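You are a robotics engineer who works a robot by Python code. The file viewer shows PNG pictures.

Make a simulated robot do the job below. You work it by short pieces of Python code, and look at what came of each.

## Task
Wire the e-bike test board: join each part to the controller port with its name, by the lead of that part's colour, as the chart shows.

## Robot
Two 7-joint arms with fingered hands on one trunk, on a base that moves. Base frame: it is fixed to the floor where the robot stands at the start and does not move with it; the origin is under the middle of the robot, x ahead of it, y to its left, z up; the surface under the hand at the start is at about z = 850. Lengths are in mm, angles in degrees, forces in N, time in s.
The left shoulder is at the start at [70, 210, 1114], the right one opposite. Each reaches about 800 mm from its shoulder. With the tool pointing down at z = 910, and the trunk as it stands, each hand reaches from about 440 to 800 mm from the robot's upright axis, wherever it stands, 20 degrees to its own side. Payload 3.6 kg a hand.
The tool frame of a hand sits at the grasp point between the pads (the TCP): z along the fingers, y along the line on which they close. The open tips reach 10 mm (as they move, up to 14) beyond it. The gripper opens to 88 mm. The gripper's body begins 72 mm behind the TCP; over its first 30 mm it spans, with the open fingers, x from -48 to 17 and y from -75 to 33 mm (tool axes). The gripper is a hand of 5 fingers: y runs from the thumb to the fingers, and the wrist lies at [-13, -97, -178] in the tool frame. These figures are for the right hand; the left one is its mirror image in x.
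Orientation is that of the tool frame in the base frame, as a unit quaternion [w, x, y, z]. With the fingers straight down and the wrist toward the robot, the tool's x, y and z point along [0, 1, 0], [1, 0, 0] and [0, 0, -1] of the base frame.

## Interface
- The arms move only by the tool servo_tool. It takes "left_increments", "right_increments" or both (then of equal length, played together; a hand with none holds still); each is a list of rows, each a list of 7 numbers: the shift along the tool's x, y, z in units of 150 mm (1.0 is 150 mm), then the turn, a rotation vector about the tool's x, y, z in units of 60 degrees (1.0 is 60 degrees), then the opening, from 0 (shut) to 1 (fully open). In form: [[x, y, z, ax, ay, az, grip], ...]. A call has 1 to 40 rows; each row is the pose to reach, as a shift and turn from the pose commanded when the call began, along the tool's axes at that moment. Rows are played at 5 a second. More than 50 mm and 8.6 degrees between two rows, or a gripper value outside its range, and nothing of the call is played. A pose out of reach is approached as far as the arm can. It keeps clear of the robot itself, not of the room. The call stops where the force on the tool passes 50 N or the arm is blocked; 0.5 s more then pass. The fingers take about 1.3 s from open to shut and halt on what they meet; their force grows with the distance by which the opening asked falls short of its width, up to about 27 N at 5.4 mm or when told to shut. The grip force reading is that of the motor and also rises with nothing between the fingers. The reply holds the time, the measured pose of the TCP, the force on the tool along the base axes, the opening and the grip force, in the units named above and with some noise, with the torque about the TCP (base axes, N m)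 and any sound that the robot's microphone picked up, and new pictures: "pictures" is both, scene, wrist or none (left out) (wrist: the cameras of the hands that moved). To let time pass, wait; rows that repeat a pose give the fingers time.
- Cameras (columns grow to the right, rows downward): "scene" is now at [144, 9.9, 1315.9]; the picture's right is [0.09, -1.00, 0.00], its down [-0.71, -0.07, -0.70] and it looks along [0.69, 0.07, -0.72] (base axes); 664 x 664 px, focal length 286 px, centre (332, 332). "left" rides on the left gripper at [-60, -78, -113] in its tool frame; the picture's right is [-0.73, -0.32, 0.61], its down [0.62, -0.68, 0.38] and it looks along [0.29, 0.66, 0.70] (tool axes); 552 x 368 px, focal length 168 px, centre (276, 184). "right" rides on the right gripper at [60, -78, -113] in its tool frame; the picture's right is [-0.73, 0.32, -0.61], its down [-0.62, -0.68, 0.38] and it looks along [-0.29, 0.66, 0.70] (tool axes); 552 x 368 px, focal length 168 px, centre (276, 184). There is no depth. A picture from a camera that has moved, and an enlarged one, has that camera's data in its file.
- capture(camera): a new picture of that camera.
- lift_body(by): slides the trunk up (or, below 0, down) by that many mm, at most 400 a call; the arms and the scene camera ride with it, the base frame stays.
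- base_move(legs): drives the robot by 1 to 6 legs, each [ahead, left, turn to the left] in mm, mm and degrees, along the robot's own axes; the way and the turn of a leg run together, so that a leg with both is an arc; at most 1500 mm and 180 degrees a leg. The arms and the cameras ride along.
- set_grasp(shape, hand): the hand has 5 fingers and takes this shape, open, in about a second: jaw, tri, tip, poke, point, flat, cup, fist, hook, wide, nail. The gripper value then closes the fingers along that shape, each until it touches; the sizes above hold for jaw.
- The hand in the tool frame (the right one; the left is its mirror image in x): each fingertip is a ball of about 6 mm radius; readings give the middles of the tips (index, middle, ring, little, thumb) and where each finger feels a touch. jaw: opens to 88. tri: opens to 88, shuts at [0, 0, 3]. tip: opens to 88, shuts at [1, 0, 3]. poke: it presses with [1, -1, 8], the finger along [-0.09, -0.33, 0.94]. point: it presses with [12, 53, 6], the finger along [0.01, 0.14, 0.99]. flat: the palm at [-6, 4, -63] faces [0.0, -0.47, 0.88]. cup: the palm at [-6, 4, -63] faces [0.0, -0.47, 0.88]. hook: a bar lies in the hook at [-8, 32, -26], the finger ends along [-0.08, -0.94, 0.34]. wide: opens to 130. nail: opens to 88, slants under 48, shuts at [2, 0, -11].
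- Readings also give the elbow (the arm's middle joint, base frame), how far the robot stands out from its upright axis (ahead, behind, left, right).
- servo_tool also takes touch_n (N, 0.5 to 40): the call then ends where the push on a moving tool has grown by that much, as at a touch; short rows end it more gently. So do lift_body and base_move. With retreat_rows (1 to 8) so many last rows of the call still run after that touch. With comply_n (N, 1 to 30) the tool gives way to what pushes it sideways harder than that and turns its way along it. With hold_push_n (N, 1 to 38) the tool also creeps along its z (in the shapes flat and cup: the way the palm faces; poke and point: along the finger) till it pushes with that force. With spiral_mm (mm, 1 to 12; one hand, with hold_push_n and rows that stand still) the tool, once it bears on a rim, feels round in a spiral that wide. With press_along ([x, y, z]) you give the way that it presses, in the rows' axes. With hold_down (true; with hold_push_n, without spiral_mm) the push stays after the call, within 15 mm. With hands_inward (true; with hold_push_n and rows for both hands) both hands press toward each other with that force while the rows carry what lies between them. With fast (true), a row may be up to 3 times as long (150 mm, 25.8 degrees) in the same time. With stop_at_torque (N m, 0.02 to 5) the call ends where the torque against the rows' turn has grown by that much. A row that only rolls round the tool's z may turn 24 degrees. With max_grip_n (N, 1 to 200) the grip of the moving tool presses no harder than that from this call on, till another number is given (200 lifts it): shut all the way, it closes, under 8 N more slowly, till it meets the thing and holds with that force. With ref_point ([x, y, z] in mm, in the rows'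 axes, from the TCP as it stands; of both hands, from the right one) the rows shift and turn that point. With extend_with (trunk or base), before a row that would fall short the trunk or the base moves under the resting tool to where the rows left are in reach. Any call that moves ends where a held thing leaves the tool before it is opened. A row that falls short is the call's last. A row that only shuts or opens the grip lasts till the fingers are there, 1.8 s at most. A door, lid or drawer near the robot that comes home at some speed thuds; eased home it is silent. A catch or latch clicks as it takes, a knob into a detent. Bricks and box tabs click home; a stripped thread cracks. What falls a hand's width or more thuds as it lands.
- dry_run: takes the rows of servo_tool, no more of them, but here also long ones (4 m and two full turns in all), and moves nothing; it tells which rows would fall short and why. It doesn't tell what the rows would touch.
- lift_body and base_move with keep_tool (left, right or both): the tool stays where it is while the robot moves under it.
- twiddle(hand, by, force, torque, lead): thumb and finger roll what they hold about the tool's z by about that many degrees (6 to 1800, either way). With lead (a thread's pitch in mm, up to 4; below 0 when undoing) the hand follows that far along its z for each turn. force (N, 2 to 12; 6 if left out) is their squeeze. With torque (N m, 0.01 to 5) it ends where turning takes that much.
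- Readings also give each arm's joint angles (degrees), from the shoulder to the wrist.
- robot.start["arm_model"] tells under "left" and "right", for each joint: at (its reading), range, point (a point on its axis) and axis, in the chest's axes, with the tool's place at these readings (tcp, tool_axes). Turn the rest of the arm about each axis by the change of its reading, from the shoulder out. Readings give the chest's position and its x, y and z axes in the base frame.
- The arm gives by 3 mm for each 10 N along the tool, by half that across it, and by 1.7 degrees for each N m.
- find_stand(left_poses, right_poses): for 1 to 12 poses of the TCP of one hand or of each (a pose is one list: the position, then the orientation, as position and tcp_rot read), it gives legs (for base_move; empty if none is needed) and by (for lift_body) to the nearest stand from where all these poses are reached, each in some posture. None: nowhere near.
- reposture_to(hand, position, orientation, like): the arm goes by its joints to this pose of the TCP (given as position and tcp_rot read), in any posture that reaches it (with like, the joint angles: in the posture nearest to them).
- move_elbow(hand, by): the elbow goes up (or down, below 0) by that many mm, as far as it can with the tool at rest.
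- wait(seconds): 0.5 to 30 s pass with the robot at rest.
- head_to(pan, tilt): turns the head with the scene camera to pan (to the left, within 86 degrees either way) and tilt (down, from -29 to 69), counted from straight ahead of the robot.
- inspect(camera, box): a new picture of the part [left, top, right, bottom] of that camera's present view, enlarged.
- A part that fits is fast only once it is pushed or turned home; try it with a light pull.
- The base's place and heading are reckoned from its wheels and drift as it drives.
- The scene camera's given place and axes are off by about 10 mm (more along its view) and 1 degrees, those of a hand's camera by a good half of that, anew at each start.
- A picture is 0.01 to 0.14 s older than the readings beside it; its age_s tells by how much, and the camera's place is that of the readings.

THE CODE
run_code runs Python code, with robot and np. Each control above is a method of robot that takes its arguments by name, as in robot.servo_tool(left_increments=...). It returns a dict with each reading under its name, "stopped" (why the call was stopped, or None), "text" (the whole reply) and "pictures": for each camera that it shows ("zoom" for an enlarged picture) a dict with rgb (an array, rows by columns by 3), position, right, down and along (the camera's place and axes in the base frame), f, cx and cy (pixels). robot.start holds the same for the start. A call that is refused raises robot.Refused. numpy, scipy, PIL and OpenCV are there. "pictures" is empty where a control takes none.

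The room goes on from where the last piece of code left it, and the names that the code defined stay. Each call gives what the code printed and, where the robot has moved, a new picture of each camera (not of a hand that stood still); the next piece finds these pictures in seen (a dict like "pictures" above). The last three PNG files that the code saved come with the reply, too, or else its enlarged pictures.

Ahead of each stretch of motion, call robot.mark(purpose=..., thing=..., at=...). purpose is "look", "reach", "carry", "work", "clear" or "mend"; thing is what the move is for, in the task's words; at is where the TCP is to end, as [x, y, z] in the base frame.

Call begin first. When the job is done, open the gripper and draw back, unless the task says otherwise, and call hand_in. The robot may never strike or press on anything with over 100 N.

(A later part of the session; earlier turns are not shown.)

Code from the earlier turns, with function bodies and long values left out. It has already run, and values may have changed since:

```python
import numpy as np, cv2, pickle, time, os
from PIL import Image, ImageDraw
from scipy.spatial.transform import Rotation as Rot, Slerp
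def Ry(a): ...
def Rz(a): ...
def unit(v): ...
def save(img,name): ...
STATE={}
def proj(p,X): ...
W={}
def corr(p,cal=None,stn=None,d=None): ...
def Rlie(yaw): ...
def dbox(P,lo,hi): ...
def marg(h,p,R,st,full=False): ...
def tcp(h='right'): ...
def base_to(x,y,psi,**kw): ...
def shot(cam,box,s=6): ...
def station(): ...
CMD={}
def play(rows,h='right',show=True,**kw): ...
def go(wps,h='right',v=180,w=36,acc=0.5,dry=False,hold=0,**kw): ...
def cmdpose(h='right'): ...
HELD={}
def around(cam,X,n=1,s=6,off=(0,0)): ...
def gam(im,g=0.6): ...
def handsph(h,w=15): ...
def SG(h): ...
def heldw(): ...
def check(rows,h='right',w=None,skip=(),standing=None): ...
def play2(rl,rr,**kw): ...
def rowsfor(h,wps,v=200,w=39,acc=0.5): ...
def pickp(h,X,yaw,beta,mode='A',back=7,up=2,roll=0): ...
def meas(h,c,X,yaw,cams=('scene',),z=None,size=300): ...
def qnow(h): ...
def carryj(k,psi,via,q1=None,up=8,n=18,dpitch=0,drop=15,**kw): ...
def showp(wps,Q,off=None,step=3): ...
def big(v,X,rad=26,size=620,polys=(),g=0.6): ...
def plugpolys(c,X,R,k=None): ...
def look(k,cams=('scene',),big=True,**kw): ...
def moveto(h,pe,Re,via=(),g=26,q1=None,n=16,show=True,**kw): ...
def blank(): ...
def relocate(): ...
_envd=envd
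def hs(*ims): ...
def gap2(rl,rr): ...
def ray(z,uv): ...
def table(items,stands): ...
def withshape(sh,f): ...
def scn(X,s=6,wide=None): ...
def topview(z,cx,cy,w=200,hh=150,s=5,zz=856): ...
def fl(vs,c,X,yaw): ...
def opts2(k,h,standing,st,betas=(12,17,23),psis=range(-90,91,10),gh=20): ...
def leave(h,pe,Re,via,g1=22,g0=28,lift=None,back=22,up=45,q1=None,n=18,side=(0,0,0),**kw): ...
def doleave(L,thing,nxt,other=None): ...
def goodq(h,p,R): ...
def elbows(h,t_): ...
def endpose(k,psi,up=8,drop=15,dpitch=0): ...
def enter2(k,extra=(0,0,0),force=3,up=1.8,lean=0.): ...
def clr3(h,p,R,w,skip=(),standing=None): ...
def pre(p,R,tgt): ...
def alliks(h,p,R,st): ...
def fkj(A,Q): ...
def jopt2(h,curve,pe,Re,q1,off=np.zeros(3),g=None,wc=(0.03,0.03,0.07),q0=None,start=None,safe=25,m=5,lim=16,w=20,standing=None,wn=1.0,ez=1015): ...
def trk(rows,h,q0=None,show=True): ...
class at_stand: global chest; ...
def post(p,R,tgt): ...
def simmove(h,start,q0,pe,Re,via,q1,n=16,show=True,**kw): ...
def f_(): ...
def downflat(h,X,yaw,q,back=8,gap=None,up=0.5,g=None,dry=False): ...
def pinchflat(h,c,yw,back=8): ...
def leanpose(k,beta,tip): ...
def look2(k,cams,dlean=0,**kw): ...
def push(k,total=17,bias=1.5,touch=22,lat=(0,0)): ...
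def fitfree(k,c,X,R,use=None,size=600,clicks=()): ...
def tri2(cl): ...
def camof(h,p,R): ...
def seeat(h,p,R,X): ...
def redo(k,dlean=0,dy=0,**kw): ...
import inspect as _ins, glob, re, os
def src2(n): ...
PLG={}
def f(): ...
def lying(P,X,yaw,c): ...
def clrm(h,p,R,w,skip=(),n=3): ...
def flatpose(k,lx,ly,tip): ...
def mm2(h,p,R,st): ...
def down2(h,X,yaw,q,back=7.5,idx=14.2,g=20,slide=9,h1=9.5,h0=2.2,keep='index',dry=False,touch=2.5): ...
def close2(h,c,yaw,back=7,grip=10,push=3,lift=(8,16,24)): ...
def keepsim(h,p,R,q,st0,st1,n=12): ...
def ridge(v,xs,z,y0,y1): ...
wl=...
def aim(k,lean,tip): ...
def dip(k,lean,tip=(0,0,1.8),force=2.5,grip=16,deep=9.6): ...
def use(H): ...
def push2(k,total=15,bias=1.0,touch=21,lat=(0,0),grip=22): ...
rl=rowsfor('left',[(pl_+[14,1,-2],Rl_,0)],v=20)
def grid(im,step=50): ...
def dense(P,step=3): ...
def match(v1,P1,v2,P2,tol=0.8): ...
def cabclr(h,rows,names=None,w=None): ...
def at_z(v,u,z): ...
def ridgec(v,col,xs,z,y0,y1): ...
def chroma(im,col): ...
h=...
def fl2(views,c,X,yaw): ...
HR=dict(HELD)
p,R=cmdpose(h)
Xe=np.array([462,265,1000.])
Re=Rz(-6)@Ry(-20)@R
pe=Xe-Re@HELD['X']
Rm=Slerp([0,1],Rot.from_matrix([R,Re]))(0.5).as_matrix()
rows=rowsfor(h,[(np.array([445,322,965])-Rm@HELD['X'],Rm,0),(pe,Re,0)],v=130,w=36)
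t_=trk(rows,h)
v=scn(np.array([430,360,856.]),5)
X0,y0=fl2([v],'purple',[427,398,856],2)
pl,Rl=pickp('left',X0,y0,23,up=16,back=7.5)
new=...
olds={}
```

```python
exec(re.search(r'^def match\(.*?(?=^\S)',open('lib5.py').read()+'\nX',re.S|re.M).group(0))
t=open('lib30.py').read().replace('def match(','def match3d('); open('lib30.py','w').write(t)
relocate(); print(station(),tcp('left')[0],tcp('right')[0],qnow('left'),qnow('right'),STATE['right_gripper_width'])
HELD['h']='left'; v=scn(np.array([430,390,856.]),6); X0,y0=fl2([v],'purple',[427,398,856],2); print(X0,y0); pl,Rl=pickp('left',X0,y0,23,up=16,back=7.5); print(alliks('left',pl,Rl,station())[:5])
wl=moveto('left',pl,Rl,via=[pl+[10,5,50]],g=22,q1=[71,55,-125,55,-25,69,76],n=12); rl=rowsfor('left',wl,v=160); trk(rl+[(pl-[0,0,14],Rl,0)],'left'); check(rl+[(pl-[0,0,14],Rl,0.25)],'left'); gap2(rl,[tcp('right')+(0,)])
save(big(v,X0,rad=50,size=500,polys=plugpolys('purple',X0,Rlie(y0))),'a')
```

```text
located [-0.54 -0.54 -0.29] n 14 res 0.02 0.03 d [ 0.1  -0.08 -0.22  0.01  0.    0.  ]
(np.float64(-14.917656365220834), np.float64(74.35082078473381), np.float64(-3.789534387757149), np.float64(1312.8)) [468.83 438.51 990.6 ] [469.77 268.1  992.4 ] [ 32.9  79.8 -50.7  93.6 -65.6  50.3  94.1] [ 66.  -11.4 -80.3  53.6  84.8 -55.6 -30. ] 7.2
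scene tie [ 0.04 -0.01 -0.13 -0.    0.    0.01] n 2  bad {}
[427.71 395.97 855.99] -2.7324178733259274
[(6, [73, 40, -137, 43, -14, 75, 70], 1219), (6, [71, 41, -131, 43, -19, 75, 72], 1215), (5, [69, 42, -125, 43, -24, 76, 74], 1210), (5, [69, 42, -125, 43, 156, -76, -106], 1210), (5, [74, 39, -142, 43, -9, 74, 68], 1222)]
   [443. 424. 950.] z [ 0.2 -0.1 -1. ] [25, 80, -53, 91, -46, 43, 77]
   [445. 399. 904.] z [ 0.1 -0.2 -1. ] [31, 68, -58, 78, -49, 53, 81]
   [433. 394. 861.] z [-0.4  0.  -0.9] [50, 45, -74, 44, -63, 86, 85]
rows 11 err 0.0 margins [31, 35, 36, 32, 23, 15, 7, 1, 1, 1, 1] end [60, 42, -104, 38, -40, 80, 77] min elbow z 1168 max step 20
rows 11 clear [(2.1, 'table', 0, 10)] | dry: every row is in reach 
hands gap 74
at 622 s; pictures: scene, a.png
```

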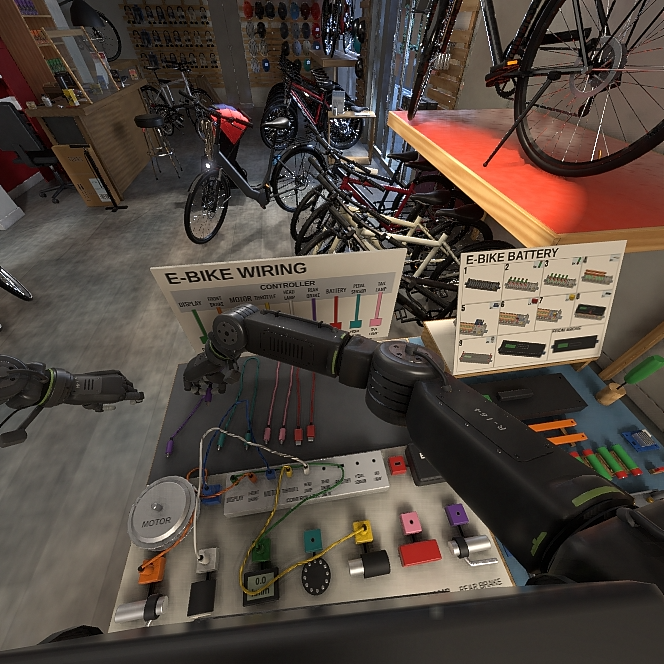

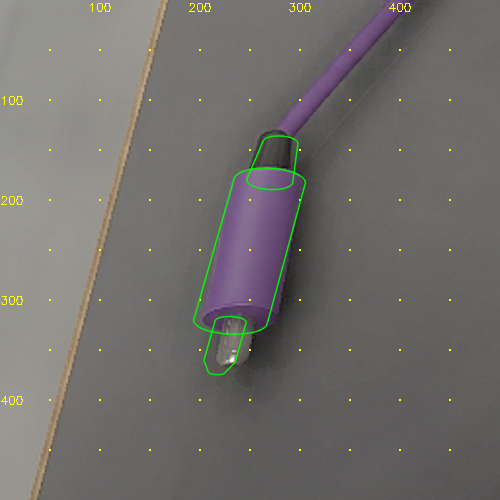

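```python
X0,y0=np.array([429,396,856.]),3.0; pl,Rl=pickp('left',X0,y0,21.5,up=16,back=7.5); print(alliks('left',pl,Rl,station())[:3])
p,R=cmdpose('left'); Rm=Slerp([0,1],Rot.from_matrix([R,Rl]))(0.7).as_matrix()
rl=rowsfor('left',[(pl+[10,8,55],Rm,22),(pl,Rl,22,110)],v=160,w=36); trk(rl+[(pl-[0,0,14],Rl,0)],'left'); d_=check(rl+[(pl-[0,0,14],Rl,0.25)],'left')
if 'every row is in reach' in d_['text']:
    r=play(rl,'left',max_grip_n=200); Xm,ym,qm=meas('left','purple',X0,y0,cams=('scene',),size=560)
```

```text
[(11, [73, 44, -132, 48, -16, 70, 74], 1224), (11, [70, 45, -126, 48, -21, 70, 76], 1219), (10, [68, 46, -120, 48, -27, 71, 78], 1214)]
rows 10 err 0.0 margins [29, 25, 19, 13, 8, 4, 1, 1, 1, 1] end [50, 46, -79, 43, -57, 80, 85] min elbow z 1166 max step 8
rows 10 clear [(2.1, 'table', 0, 9)] | dry: every row is in reach 
t 624.8 stop  | p [435.1 394.9 858.9] F [-0.2, 0.1, -0.5] w 22.1 g 0.2 q [47, 49, -72, 50, -62, 80, 90]
left tie [ 1.25  0.69 -0.17 -0.04 -0.    0.14] n 4  bad {}
scene tie [ 0.04  0.   -0.11 -0.   -0.    0.02] n 2  bad {}
plug [427.56 395.52 856.09] yaw 1.9 shift [ 0.5  -0.12  0.14] tips(up,side,fwd) [[17.1, -17.6, -10.2], [17.0, 16.8, -11.5]]
at 625 s; pictures: scene, left, a.png
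```

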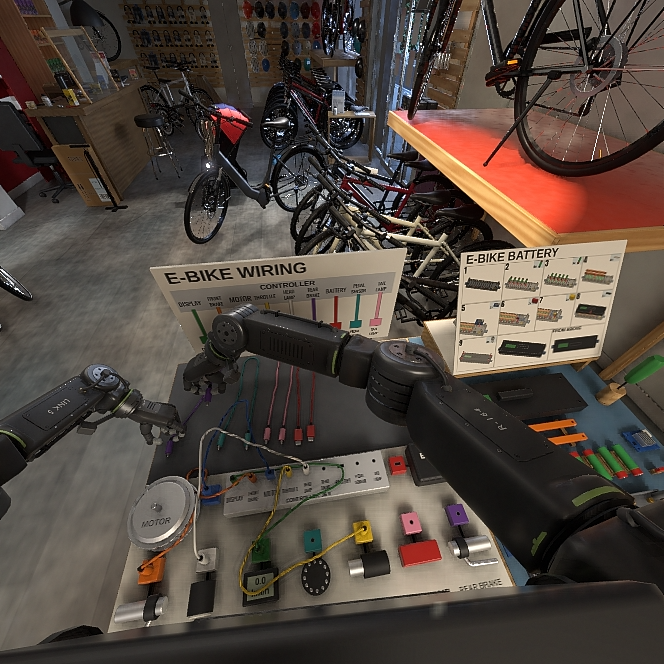

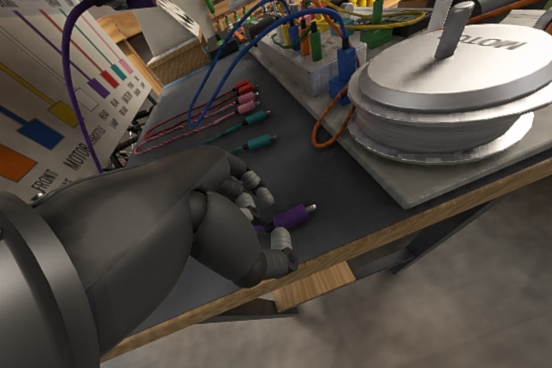

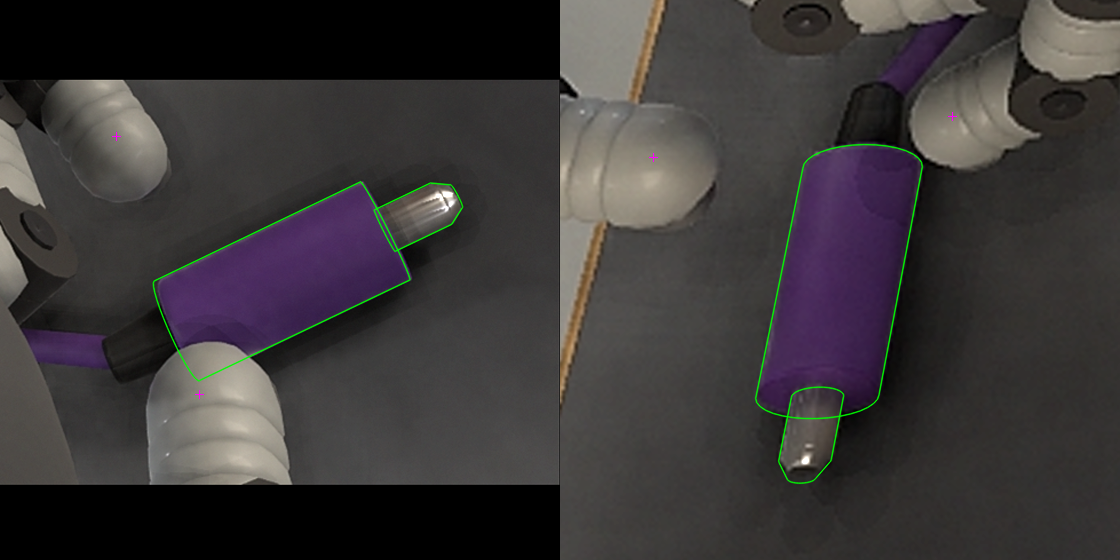

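```python
r=down2('left',Xm,ym,qm,idx=0,g=22,slide=0,back=8,h1=9)
r=close2('left','purple',ym,back=8,grip=20)
look(None,('scene',),size=560); HL=dict(HELD); print(STATE['left_grasp_force'])
use(HR); look(None,('scene',),size=400); HR=dict(HELD)
st=station()
use(HL); print([(ps,marg('left',*endpose('c_purple',ps),st),clr3('left',*endpose('c_purple',ps,up=-9,drop=0),13,skip=('c_purple',))[:2]) for ps in (22,30,38,46)])
use(HR); print([(ps,marg('right',*endpose('p_purple',ps),st),clr3('right',*endpose('p_purple',ps,up=-9,drop=0),13,skip=('p_purple',))[:2]) for ps in (-10,10,30,50,70)])
```

```text
rows 7 err 0.0 margins [1, 2, 2, 2, 3, 3, 3] end [51, 47, -83, 44, -54, 78, 84] min elbow z 1167 max step 1
t 626.8 stop stopped in row 7 (left hand): the force on the tool changed by as much as w | p [433.2 395.5 847.1] F [-0.8, 0.4, 2.1] w 22.2 g 0.0 q [51, 48, -84, 46, -54, 77, 86]
   > left_touch: [[2.4, 14.0, -4.9], -, -, -, [1.8, -14.5, -5.1]]
   tips now [[5.3, -17.0, -8.3], [5.2, 17.5, -9.6]]
t 628.5 stop  | p [432.7 395.1 846.6] F [-0.3, -0.2, 0.4] w 9.2 g 3.3 q [51, 48, -84, 47, -54, 77, 86]
   > left_touch: [[-2.3, 4.4, -9.9], -, -, -, [-2.1, -8.3, -10.9]]
   [-3.1, 9.1, -9.8] [-1.2, -13.0, -11.8]
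t 630.0 stop  | p [432.6 395.2 869.9] F [0.0, -0.2, 0.5] w 7.3 g 9.1 q [53, 52, -84, 54, -54, 77, 90]
   > left_touch: [[-2.9, 5.4, -9.8], -, -, -, [-2.5, -8.1, -11.6]]
   [-2.0, 8.0, -10.0] [-2.5, -11.8, -11.6]
left tie [ 2.04  1.26  0.89 -0.02 -0.06  0.14] n 2  bad {}
scene tie [ 0.04 -0.01 -0.14 -0.    0.    0.01] n 2  bad {}
pts [('l', 0, 47), ('l', 1, 23), ('s', 0, 19)] shift [ 0.9  -0.42  0.05] sd tip [0.46 0.53 1.04] sd ang [0.89 1.56]
held: pitch 26.5 skew -1.6 pinch (h,side,fwd) [ 2.22 -0.01 -8.63]
9.1
right tie [ 1.37  1.64  0.89  0.05 -0.1   0.02] n 3  bad {}
scene tie [ 0.04 -0.01 -0.14 -0.    0.    0.02] n 2  bad {}
pts [('r', 0, 41), ('r', 1, 18), ('s', 0, 25), ('s', 1, 12)] shift [-0.18  0.52 -0.15] sd tip [0.85 0.64 1.5 ] sd ang [1.02 1.72]
held: pitch 17.8 skew -1.6 pinch (h,side,fwd) [ 2.11 -0.26 -7.44]
[(22, 23, [(6.3, 'c_white', 17), (16.8, 'b_teal', 69)]), (30, 26, [(10.4, 'c_white', 16), (16.8, 'ctrl', 13)]), (38, 22, [(6.5, 'throttle', 69), (14.1, 'c_white', 16)]), (46, 18, [(4.3, 'throttle', 69), (15.2, 'p_yellow', 69)])]
[(-10, 21, [(5.2, 'board', 69), (11.0, 'rbrake', 19)]), (10, 24, [(11.1, 'rbrake', 8), (14.1, 'table', 69)]), (30, 30, [(9.7, 'rbrake', 6), (14.1, 'table', 69)]), (50, 20, [(8.9, 'rbrake', 5), (14.1, 'table', 69)]), (70, 8, [(8.4, 'rbrake', 4), (14.1, 'table', 69)])]
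at 630 s; pictures: scene, left, a.png
```

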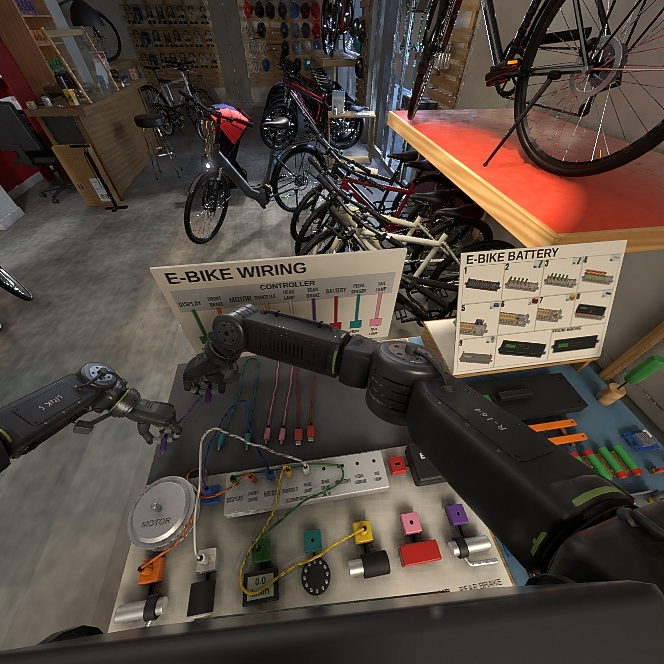

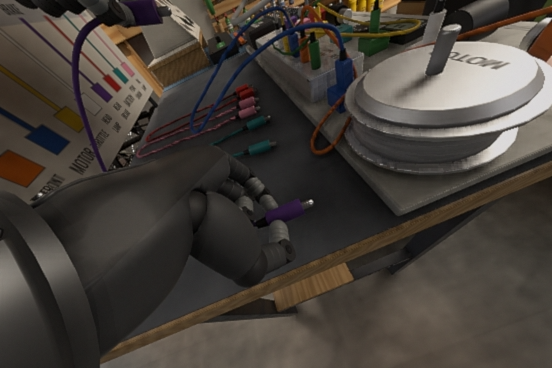

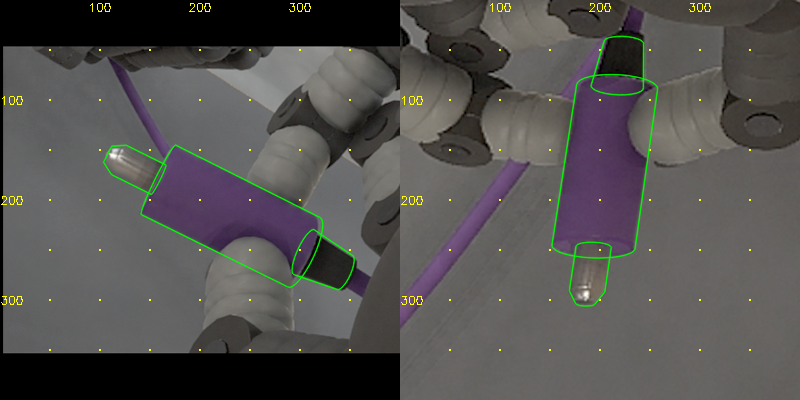

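```python
use(HL); pe,Re=endpose('c_purple',31,dpitch=-3); ql=goodq('left',pe,Re); print(alliks('left',pe,Re,station())[:6])
wl,Ql=carryj('c_purple',31,[[440,385,1020],[420,290,1110],[350,120,1100],[318,50,1020]],q1=ql,up=12,dpitch=-3,drop=20); showp(wl[:-1],Ql)
rl=rowsfor('left',wl,v=170); tl=trk(rl,'left'); check(rl,'left',w=13); cabclr('left',rl)
use(HR); pe,Re=endpose('p_purple',22,dpitch=4); qr=goodq('right',pe,Re)
wr,Qr=carryj('p_purple',22,[[455,215,1080],[400,90,1120],[290,-90,1100],[205,-195,1010]],q1=qr,up=12,dpitch=4,drop=20); showp(wr[:-1],Qr)
rr=rowsfor('right',wr,v=170); tr=trk(rr,'right'); check(rr,'right',w=13); cabclr('right',rr); gap2(rl,rr)
n=max(len(rl),len(rr)); print([round(np.linalg.norm(rl[min(i,len(rl)-1)][0]-rr[min(i,len(rr)-1)][0])) for i in range(n)]); blank()
```

```text
goal q 28 [-21, 7, -54, 115, -74, -53, -9] [-22, 6, -53, 115, -74, -51, -10]
[(28, [-21, 7, -54, 115, -74, -53, -9], 1018), (27, [-24, 4, -51, 115, -75, -48, -10], 1023), (25, [-27, 2, -48, 115, -77, -44, -12], 1029), (24, [-17, 9, -57, 115, -72, -57, -7], 1014), (22, [-30, -1, -45, 115, -78, -40, -13], 1036), (20, [-13, 11, -61, 115, -70, -61, -5], 1011)]
   [437. 380. 975.] z [-0.1 -0.3 -1. ] [50, 69, -73, 78, -41, 67, 82]
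   [ 425.  327. 1058.] z [ 0.2 -0.5 -0.9] [45, 81, -67, 100, -26, 53, 69]
   [ 404.  240. 1096.] z [ 0.4 -0.6 -0.7] [40, 83, -64, 118, -14, 35, 50]
   [ 396.  145. 1089.] z [ 0.6 -0.6 -0.5] [31, 70, -60, 127, -12, 14, 29]
   [ 377.   54. 1028.] z [ 0.9 -0.3 -0.4] [11, 44, -59, 129, -33, -20, 9]
   [315.  45. 951.] z [ 0.8  0.5 -0.4] [-10, 13, -64, 117, -68, -65, -6]
rows 25 err 0.0 margins [4, 7, 10, 13, 17, 22, 27, 32, 33, 28, 23, 19, 17, 15, 14, 14, 14, 15, 17, 19, 22, 25, 26, 26, 27] end [-18, 8, -56, 113, -74, -54, -5] min elbow z 1013 max step 9
rows 25 clear [(14.8, 'c_white', 16, 24), (31.6, 'table', 13, 0), (68.0, 'c_blue', 69, 16)] | dry: every row is in reach 
cables [(16.8, 'white', 'row', 24, 'sph', 16, [316.0, 83.0, 938.0]), (61.0, 'blue', 'row', 15, 'sph', 69, [324.0, 157.0, 953.0])]
goal q 12 [-54, 31, 22, 115, -60, 66, -2] [-56, 35, 19, 115, -56, 62, -5]
   [ 440.  198. 1069.] z [ 0.3  0.2 -0.9] [61, 16, -80, 105, 39, -45, 14]
   [ 425.  107. 1108.] z [ 0.7  0.4 -0.6] [32, 33, -62, 126, -4, -31, 28]
   [ 388.   18. 1098.] z [ 0.8  0.5 -0.4] [-3, 39, -34, 129, -26, 1, 29]
   [ 311.  -80. 1077.] z [ 0.9  0.5 -0.2] [-33, 40, -4, 127, -26, 39, 15]
   [ 255. -154. 1031.] z [ 0.9  0.5 -0.2] [-48, 44, 12, 121, -30, 58, 1]
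   [ 197. -204.  940.] z [ 0.9  0.4 -0.4] [-60, 44, 17, 116, -47, 54, -10]
rows 25 err 0.0 margins [13, 18, 25, 32, 39, 32, 26, 22, 18, 16, 15, 14, 15, 15, 16, 17, 19, 21, 19, 17, 14, 11, 10, 11, 11] end [-55, 37, 17, 113, -54, 60, -7] min elbow z 1058 max step 14
rows 25 clear [(31.9, 'rbrake', 6, 24), (63.6, 'batt', 17, 21), (113.8, 'ctrl', 69, 13)] | dry: every row is in reach 
cables [(69.4, 'white', 'row', 0, 'sph', 13, [399.0, 261.0, 974.0]), (80.4, 'blue', 'row', 0, 'sph', 13, [428.0, 258.0, 931.0])]
hands gap 86
[181, 182, 182, 182, 181, 180, 178, 173, 169, 166, 163, 158, 153, 153, 159, 171, 189, 207, 223, 237, 252, 265, 272, 274, 274]
at 630 s; pictures: scene, a.png
```

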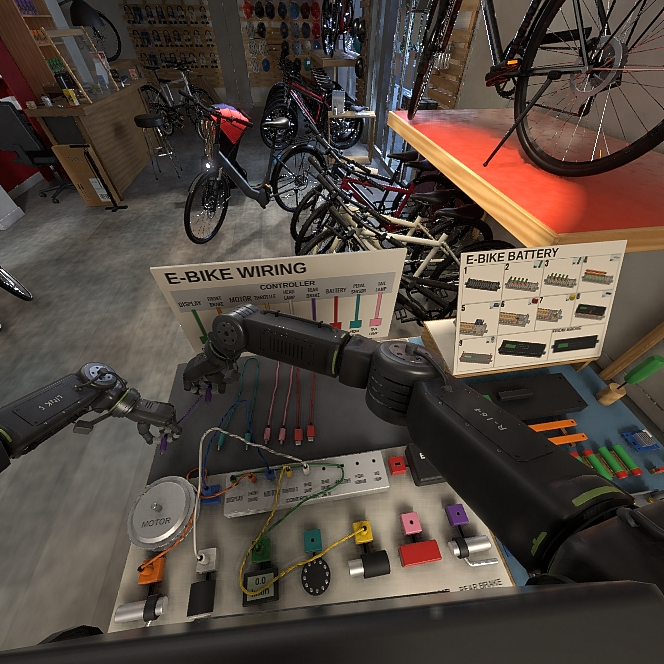

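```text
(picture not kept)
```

```python
robot.mark(purpose='carry',thing='purple lead to the REAR BRAKE sockets',at=[float(x) for x in rr[-1][0]])
r=play2(rl,rr,max_grip_n=20); print(r['left_fingertips'][0],r['left_fingertips'][4],r['right_fingertips'][0],r['right_fingertips'][4])
print(seeat('left',*tcp('left'),W['p_purple']),seeat('right',*tcp('right'),W['c_purple']))
use(HL); look('c_purple',('scene',),size=600); HL=dict(HELD); os.replace('a.png','b.png')
use(HR); look('p_purple',('scene',),size=600); HR=dict(HELD)
save(gam(scn(np.array([280,-60,920.]),2.4)['rgb']),'c'); save(np.array(Image.open('b.png')),'b')
```

```text
t 636.5 stop  | p [324.7  47.4 935. ] F [1.2, 0.3, 0.8] w 5.2 g 9.0 q [-10, 13, -64, 112, -69, -64, -1]
   > left_touch: [[-2.3, 4.1, -9.2], -, -, -, [-1.7, -8.9, -9.9]]
t 636.5 stop  | p [ 206.9 -201.8  922.9] F [0.0, 0.2, -1.1] w 6.6 g 9.1 q [-55, 40, 15, 112, -51, 58, -9]
   > right_touch: [[2.5, 5.5, -9.3], -, -, -, [1.9, -6.3, -10.2]]
[-3.6, 6.9, -9.6] [-1.6, -11.2, -12.1] [3.6, 8.2, -9.4] [3.5, -11.3, -12.7]
(array([175.,  48., 924.]), array([ 118., -427.])) (array([ 118., -322.,  907.]), array([265., 184.]))
left tie [ 0.24  0.67 -1.93 -0.1  -0.04  0.01] n 8  bad {'c_pink': 0.5}
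scene tie [ 0.12 -0.01 -0.3   0.01  0.01  0.  ] n 7  bad {}
pts [('l', 0, 47), ('l', 1, 28), ('s', 0, 12)] shift [2.14 0.11 0.1 ] sd tip [0.55 0.34 0.35] sd ang [0.76 1.16]
held: pitch 23.0 skew -4.0 pinch (h,side,fwd) [ 3.61 -0.14 -8.26]
TIP-HOLE [1.72 0.4  8.92] lean xy deg [-1.91  2.01] wide 
right tie [-0.14  0.2  -1.07 -0.04 -0.02 -0.09] n 6  bad {}
scene tie [ 0.03  0.04 -0.12  0.01  0.01  0.03] n 4  bad {}
pts [('r', 0, 44), ('r', 1, 14), ('s', 0, 21)] shift [ 0.92  1.   -0.02] sd tip [0.4  0.5  0.76] sd ang [0.65 0.54]
held: pitch 14.1 skew -1.2 pinch (h,side,fwd) [ 3.25  0.18 -7.06]
TIP-HOLE [-0.93 -2.89  9.61] lean xy deg [-7.45 -2.43] wide 
scene tie [ 0.76  0.27 -0.42 -0.02  0.07  0.02] n 6  bad {}
at 636 s; pictures: scene, right, left, a.png, c.png, b.png
```

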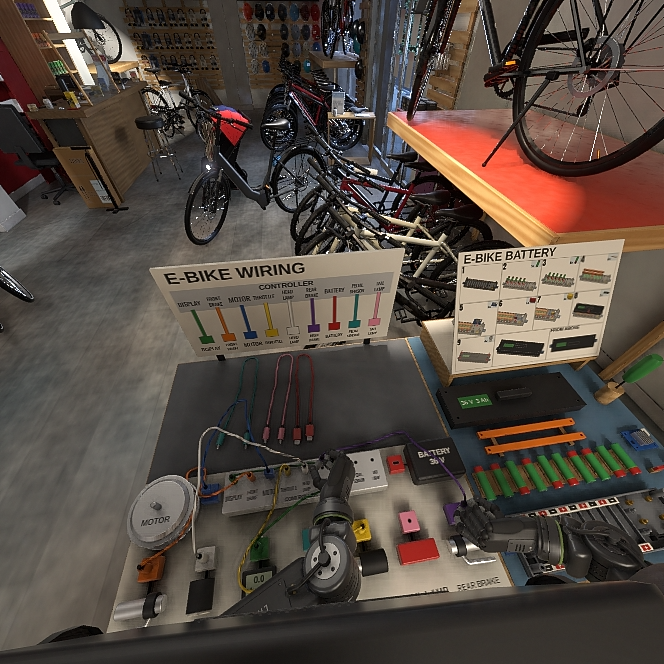

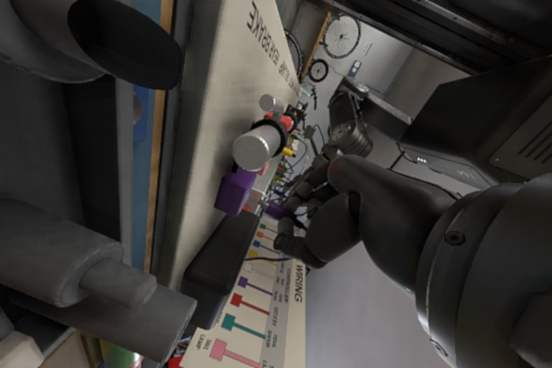

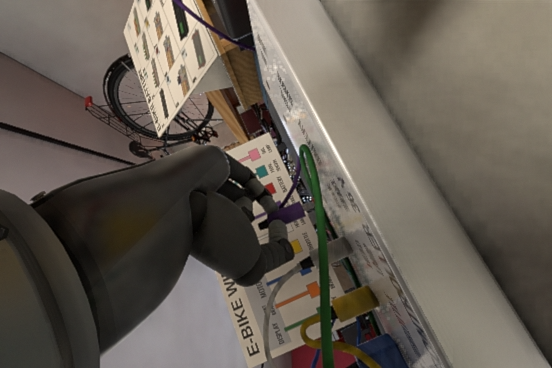

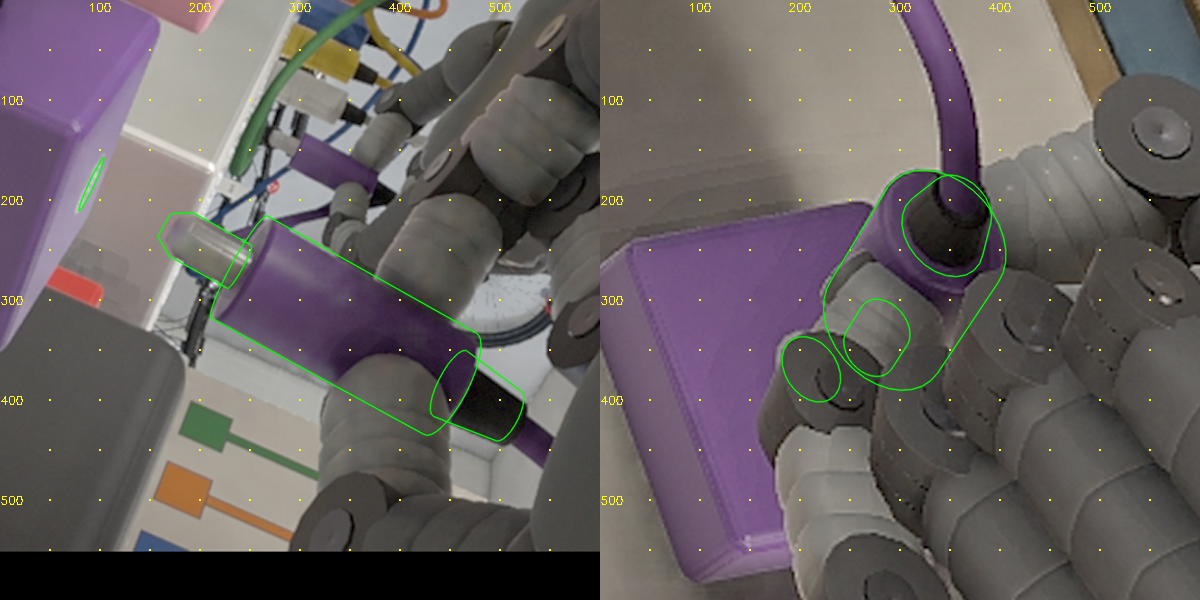

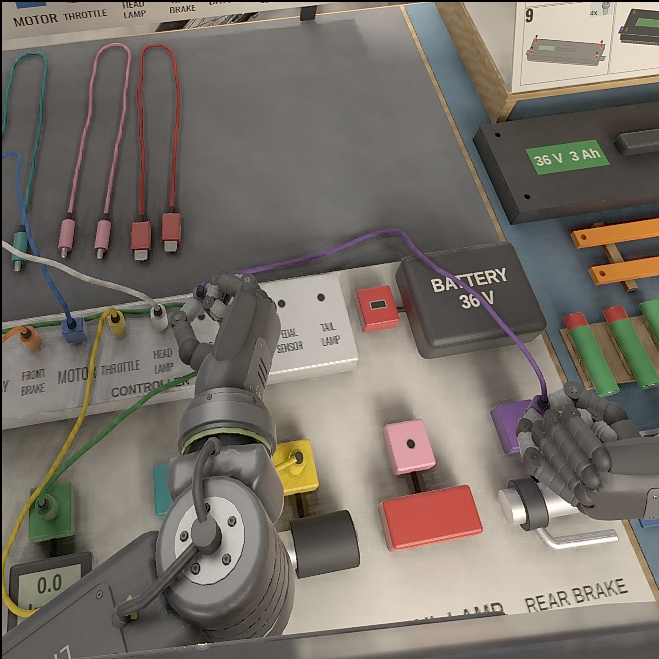

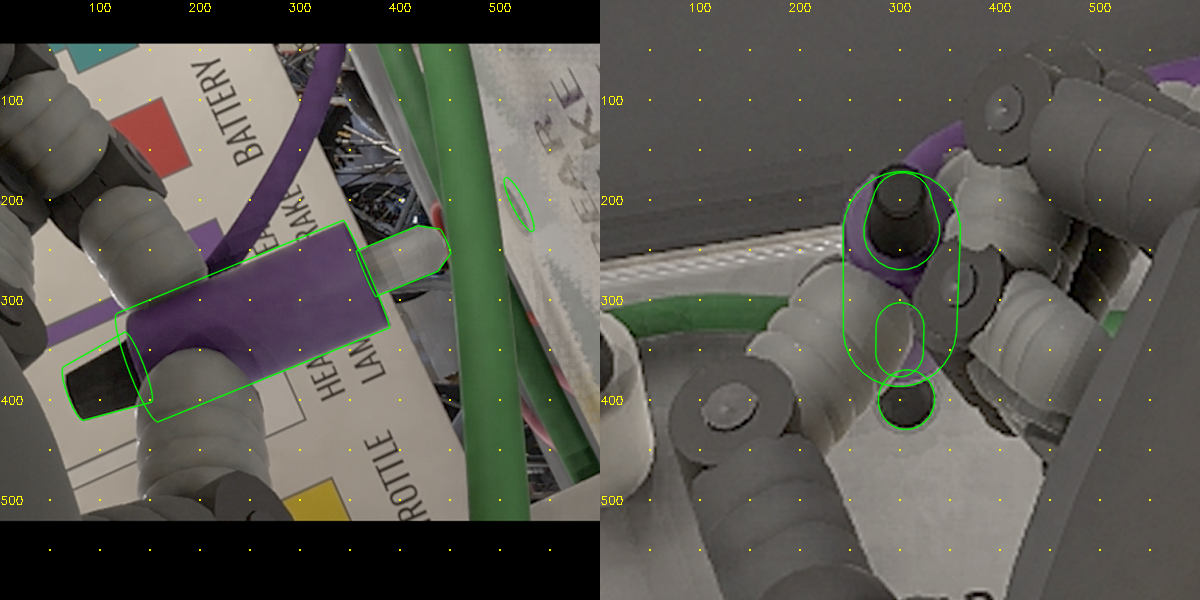

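```python
zs=corr(around('scene',np.array([130,-320,880.]),1,5)); zr=corr(shot('right',[0,0,300,368],3))
S_=handsph('right',13); p,R=tcp('right'); Pc=p+S_[-3:,:3]@R.T; print(Pc)
a_=grid(zs['rgb']); 
for q_ in Pc: cv2.circle(a_,tuple(proj(zs,q_).round().astype(int)),6,(0,255,255),1)
for x in (80,120,160,200):
    for y in (-280,-320,-360): u=proj(zs,np.array([x,y,850.])).round().astype(int); cv2.circle(a_,tuple(u),2,(255,0,255),-1); cv2.putText(a_,'%d,%d'%(x,y),tuple(u+[3,0]),0,0.35,(255,0,255))
save(hs(a_,grid(zr['rgb'])),'a')
```

```text
[[ 112.66 -330.59  909.24]
 [ 116.85 -325.06  924.2 ]
 [ 120.69 -319.65  938.24]]
at 636 s; pictures: a.png
```

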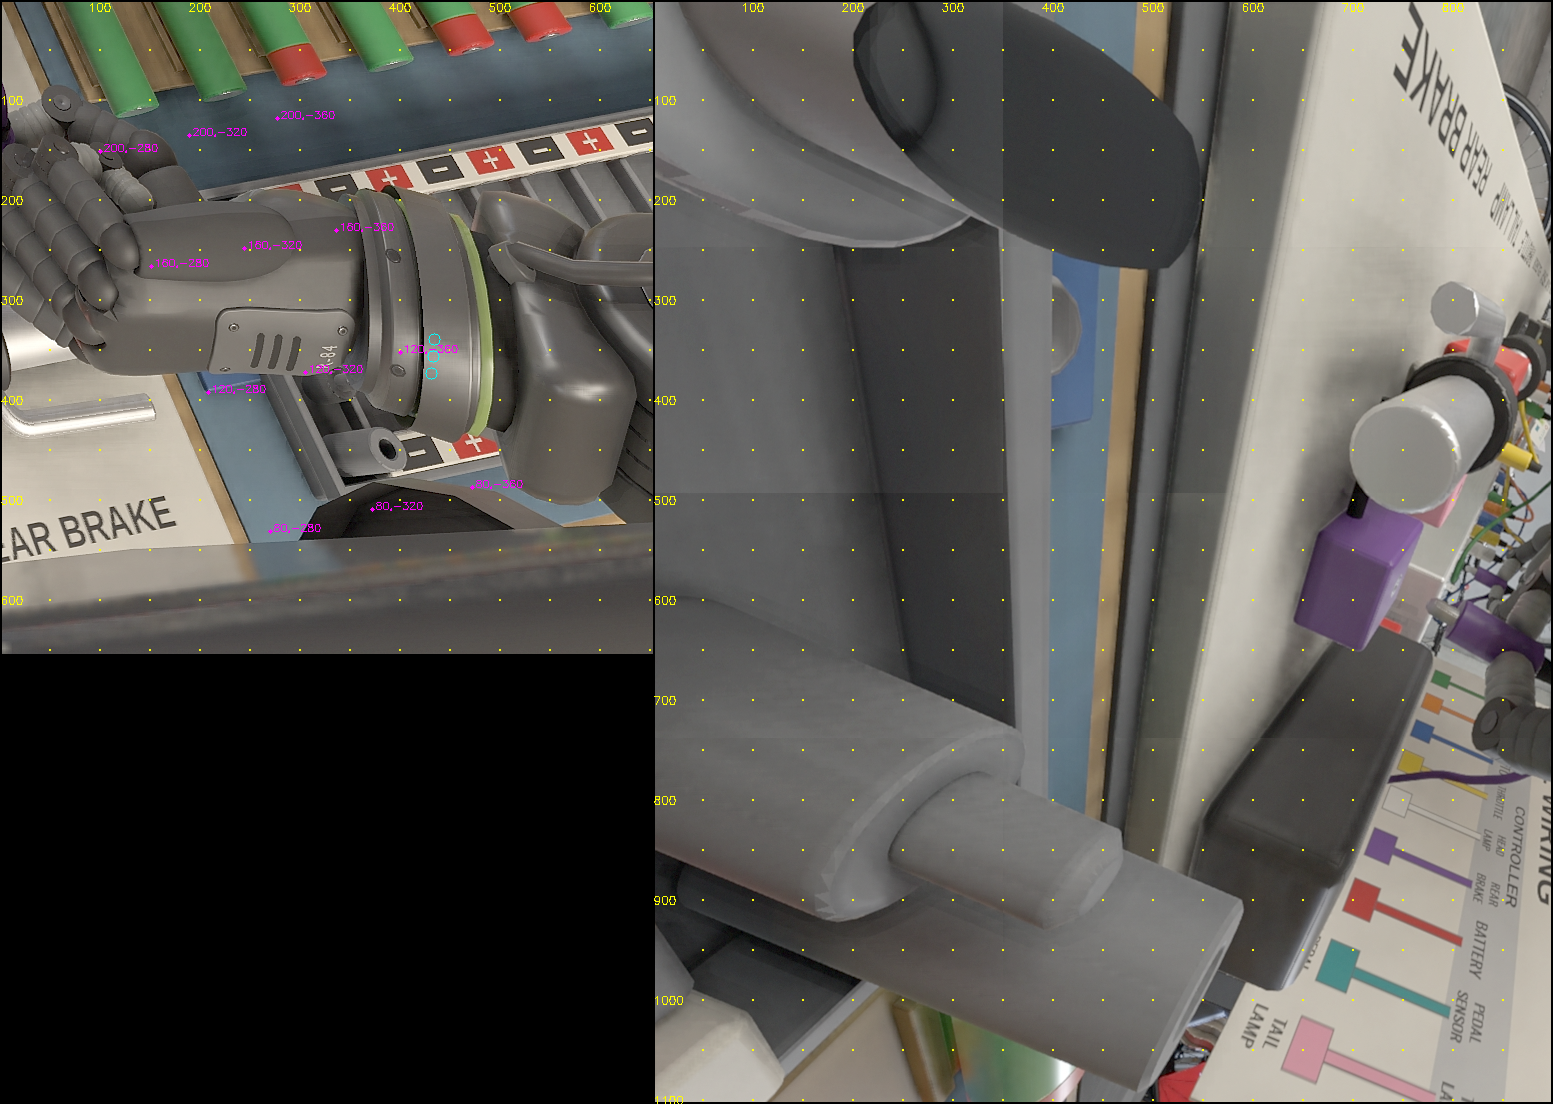

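```python
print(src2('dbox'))
def envd(P,standing=(),cable=12):
    D=_envd(P,standing,cable); D['stand']=dbox(P,[505,-700,800],[700,-300,1150])
    D['tray']=dbox(P,[80,-600,800],[190,-293,893]); D['cells']=dbox(P,[208,-600,800],[305,-278,882]); D['plugbox']=dbox(P,[112,-296,800],[150,-275,868]); D['lid']=dbox(P,[300,-640,800],[490,-275,880]); return D
h='right'; k='p_purple'; use(HR); st=station()
def endb(k,psi,beta,tip):
    """hand yawed to psi and pitched to beta (unrolled plug), pin tip at W[k]+tip"""
    X,Rp=heldw(); a=HELD['R'][:,2]*SG(HELD['h']); pit=np.degrees(np.arctan2(a[2],abs(a[0]))); Re=Rz(psi)@Ry(-90+beta-pit)@Rlie(0)@HELD['R'].T
    return W[k]+np.array(tip,float)-Re@(HELD['X']+23.6*HELD['R'][:,2]),Re
for ps in (-8,-14,-20,-28):
    for be in (19,22):
        p_,R_=endb(k,ps,be,(0,0,-9.6)); p_=p_-unit(R_[:,2]*[1,1,0])*31*np.sin(np.radians(be-14)); print(ps,be,np.degrees(np.arcsin(-R_[2,2])).round(1),marg(h,p_,R_,st),clr3(h,p_,R_,13,skip=(k,)),(p_+R_@S_[-3,:3]).round(0))
print(clr3(h,*tcp(h),13,skip=(k,))); blank()
```

```text
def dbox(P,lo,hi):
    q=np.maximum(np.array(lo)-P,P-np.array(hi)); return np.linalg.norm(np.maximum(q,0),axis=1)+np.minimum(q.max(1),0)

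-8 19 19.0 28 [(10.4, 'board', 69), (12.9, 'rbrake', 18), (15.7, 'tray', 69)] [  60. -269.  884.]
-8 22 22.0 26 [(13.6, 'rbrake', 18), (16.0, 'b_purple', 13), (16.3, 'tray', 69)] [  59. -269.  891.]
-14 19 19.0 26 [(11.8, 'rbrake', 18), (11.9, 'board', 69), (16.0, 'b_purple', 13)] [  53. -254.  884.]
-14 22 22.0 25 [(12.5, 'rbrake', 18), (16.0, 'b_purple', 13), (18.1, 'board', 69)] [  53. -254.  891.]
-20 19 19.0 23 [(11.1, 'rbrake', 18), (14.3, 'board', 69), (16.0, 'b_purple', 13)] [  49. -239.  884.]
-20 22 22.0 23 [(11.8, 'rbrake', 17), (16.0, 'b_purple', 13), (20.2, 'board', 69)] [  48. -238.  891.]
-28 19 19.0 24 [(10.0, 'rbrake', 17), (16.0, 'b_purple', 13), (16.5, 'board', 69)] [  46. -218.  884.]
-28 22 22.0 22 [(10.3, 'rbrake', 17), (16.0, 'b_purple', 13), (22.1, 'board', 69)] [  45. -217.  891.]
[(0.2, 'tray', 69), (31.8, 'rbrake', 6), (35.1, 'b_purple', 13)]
at 636 s; pictures: a.png
```

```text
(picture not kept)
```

```python
WPS=[endb(k,21,23,(-1,-2,22))+(0,),endb(k,4,24,(0,-1,22))+(0,),endb(k,-11,21,(0,0,14))+(0,),endb(k,-15,19,(0.3,0,3.5))+(0,)]
rows=rowsfor(h,WPS,v=70,w=30,acc=0.3); rows+=rows[-1:]; t_=trk(rows+[(rows[-1][0]-[3,0,14],rows[-1][1],0)],h); d_=check(rows+[(rows[-1][0]-[3,0,14],rows[-1][1],0)],h,w=13,skip=(k,)); print([clr3(h,p_,R_,13,skip=(k,))[0][:2] for p_,R_,_ in rows])
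if 'every row is in reach' in d_['text']:
    robot.mark(purpose='carry',thing='purple plug to the REAR BRAKE socket',at=[float(x) for x in rows[-1][0]])
    r=play(rows,h,max_grip_n=20); look2(k,('scene',),size=600,rngs=(2.0,1.4,1.0,0.6)); HR=dict(HELD)
    save(gam(corr(around('scene',np.array([130,-320,880.]),1,4))['rgb']),'b')
```

```text
rows 11 err 0.0 margins [10, 8, 7, 5, 4, 4, 4, 5, 6, 6, 7] end [-59, 8, 17, 117, -57, 40, -14] min elbow z 1131 max step 5
rows 11 clear [(5.6, 'tray', 69, 0), (10.7, 'rbrake', 18, 10), (23.2, 'board', 69, 8)] | dry: every row is in reach 
[(5.6, 'tray'), (14.5, 'tray'), (16.6, 'tray'), (17.3, 'tray'), (15.9, 'tray'), (15.7, 'tray'), (21.7, 'tray'), (28.1, 'board'), (23.2, 'board'), (23.2, 'board')]
t 638.7 stop  | p [ 207.8 -203.5  918. ] F [-0.6, -0.4, -0.3] w 6.6 g 9.1 q [-62, 12, 15, 121, -53, 35, -16]
   > right_touch: [[1.7, 5.9, -9.0], -, -, -, [3.7, -7.4, -10.3]]
right no features
scene tie [ 0.03  0.02 -0.05  0.01  0.01  0.03] n 4  bad {}
pts [('r', 0, 44), ('r', 1, 4), ('s', 0, 6)] shift [-0.23  0.85 -0.39] sd tip [1.75 0.99 1.43] sd ang [1.57 2.51]
held: pitch 12.1 skew -1.4 pinch (h,side,fwd) [ 3.25  0.53 -7.23]
TIP-HOLE [-1.61  2.89  2.89] lean xy deg [-6.7   1.68] wide
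at 639 s; pictures: scene, right, a.png, b.png
```

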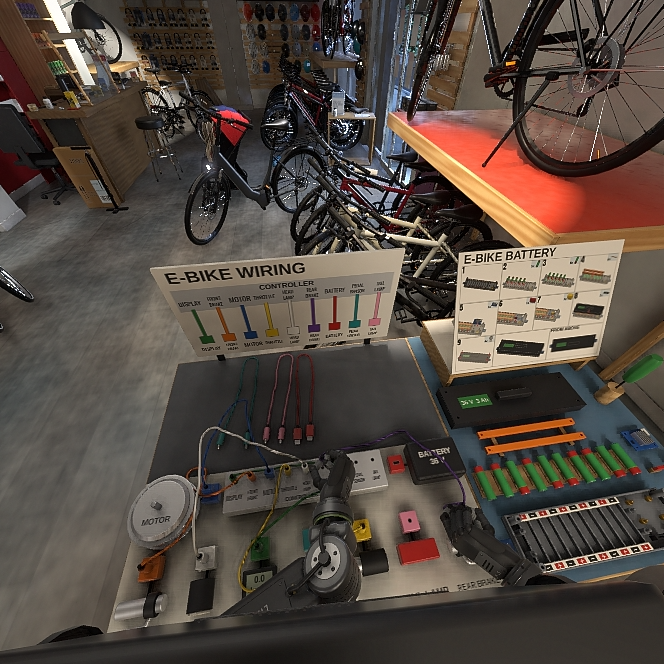

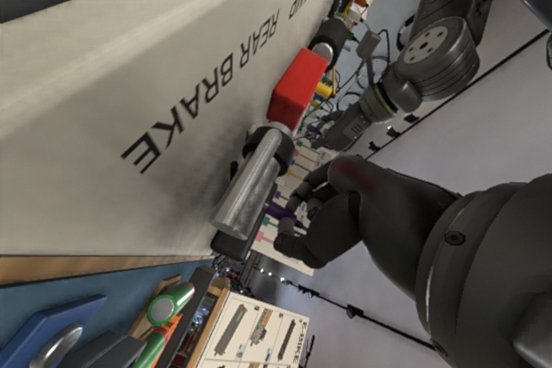

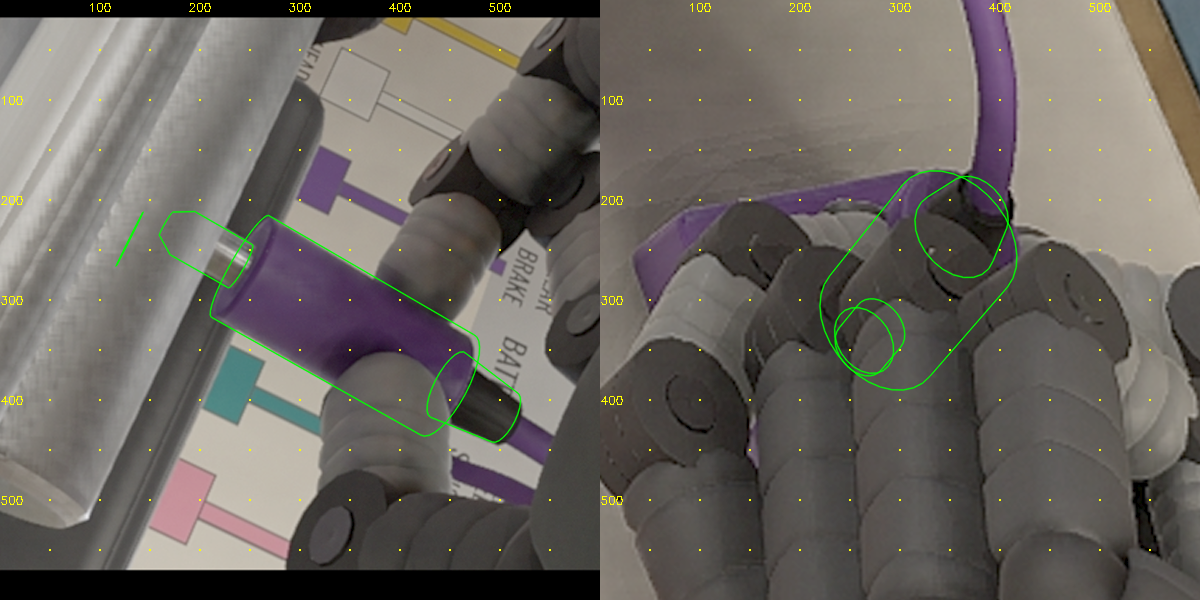

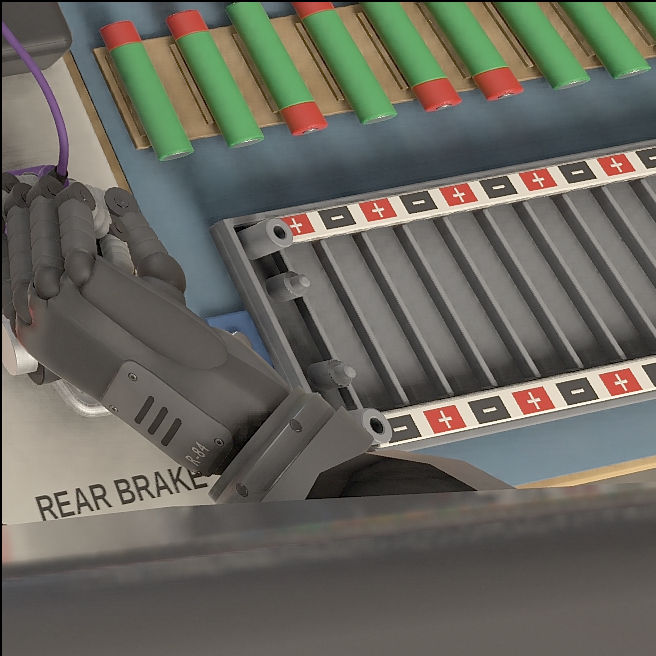

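```python
use(HL); h='left'; k='c_purple'; pu,Ru=aim(k,(0.3,-0.6),(0,0,2.8)); print(clr3(h,pu-[0,0,13],Ru,13,skip=(k,)),np.degrees(np.arcsin(-Ru[2,2])))
robot.mark(purpose='work',thing='purple plug into the REAR BRAKE port of the controller',at=[float(x) for x in pu-[0,0,12]])
r=go([(pu,Ru,0)],h,v=40,w=20,acc=0.2,hold=1,max_grip_n=20)
look2(k,('right','scene'),size=600,rngs=(2.0,1.4,1.0,0.6)); HL=dict(HELD)
```

```text
[(13.5, 'c_white', 16), (13.8, 'throttle', 69), (15.6, 'b_teal', 69)] 22.91935724345269
t 639.5 stop  | p [321.6  47.  928.2] F [0.3, 0.6, -0.4] w 5.2 g 8.7 q [-10, 14, -65, 110, -74, -62, 5]
   > left_touch: [[-2.4, 3.9, -9.1], -, -, -, [-1.9, -8.0, -10.1]]
left tie [ 0.51  0.05 -1.55 -0.12  0.03 -0.02] n 7  bad {}
right tie [-0.1   0.12 -0.04 -0.    0.    0.02] n 1  bad {}
scene tie [ 0.08 -0.03 -0.17  0.01  0.01 -0.01] n 7  bad {}
pts [('l', 0, 31), ('l', 1, 22), ('r', 0, 11), ('r', 1, 6), ('s', 0, 5)] shift [ 2.51 -0.28 -0.46] sd tip [0.49 0.39 0.21] sd ang [0.55 0.95]
held: pitch 23.5 skew -4.7 pinch (h,side,fwd) [ 4.04 -0.41 -8.16]
TIP-HOLE [ 0.58 -0.79  1.68] lean xy deg [0.48 0.53] wide
at 640 s; pictures: scene, left, a.png
```

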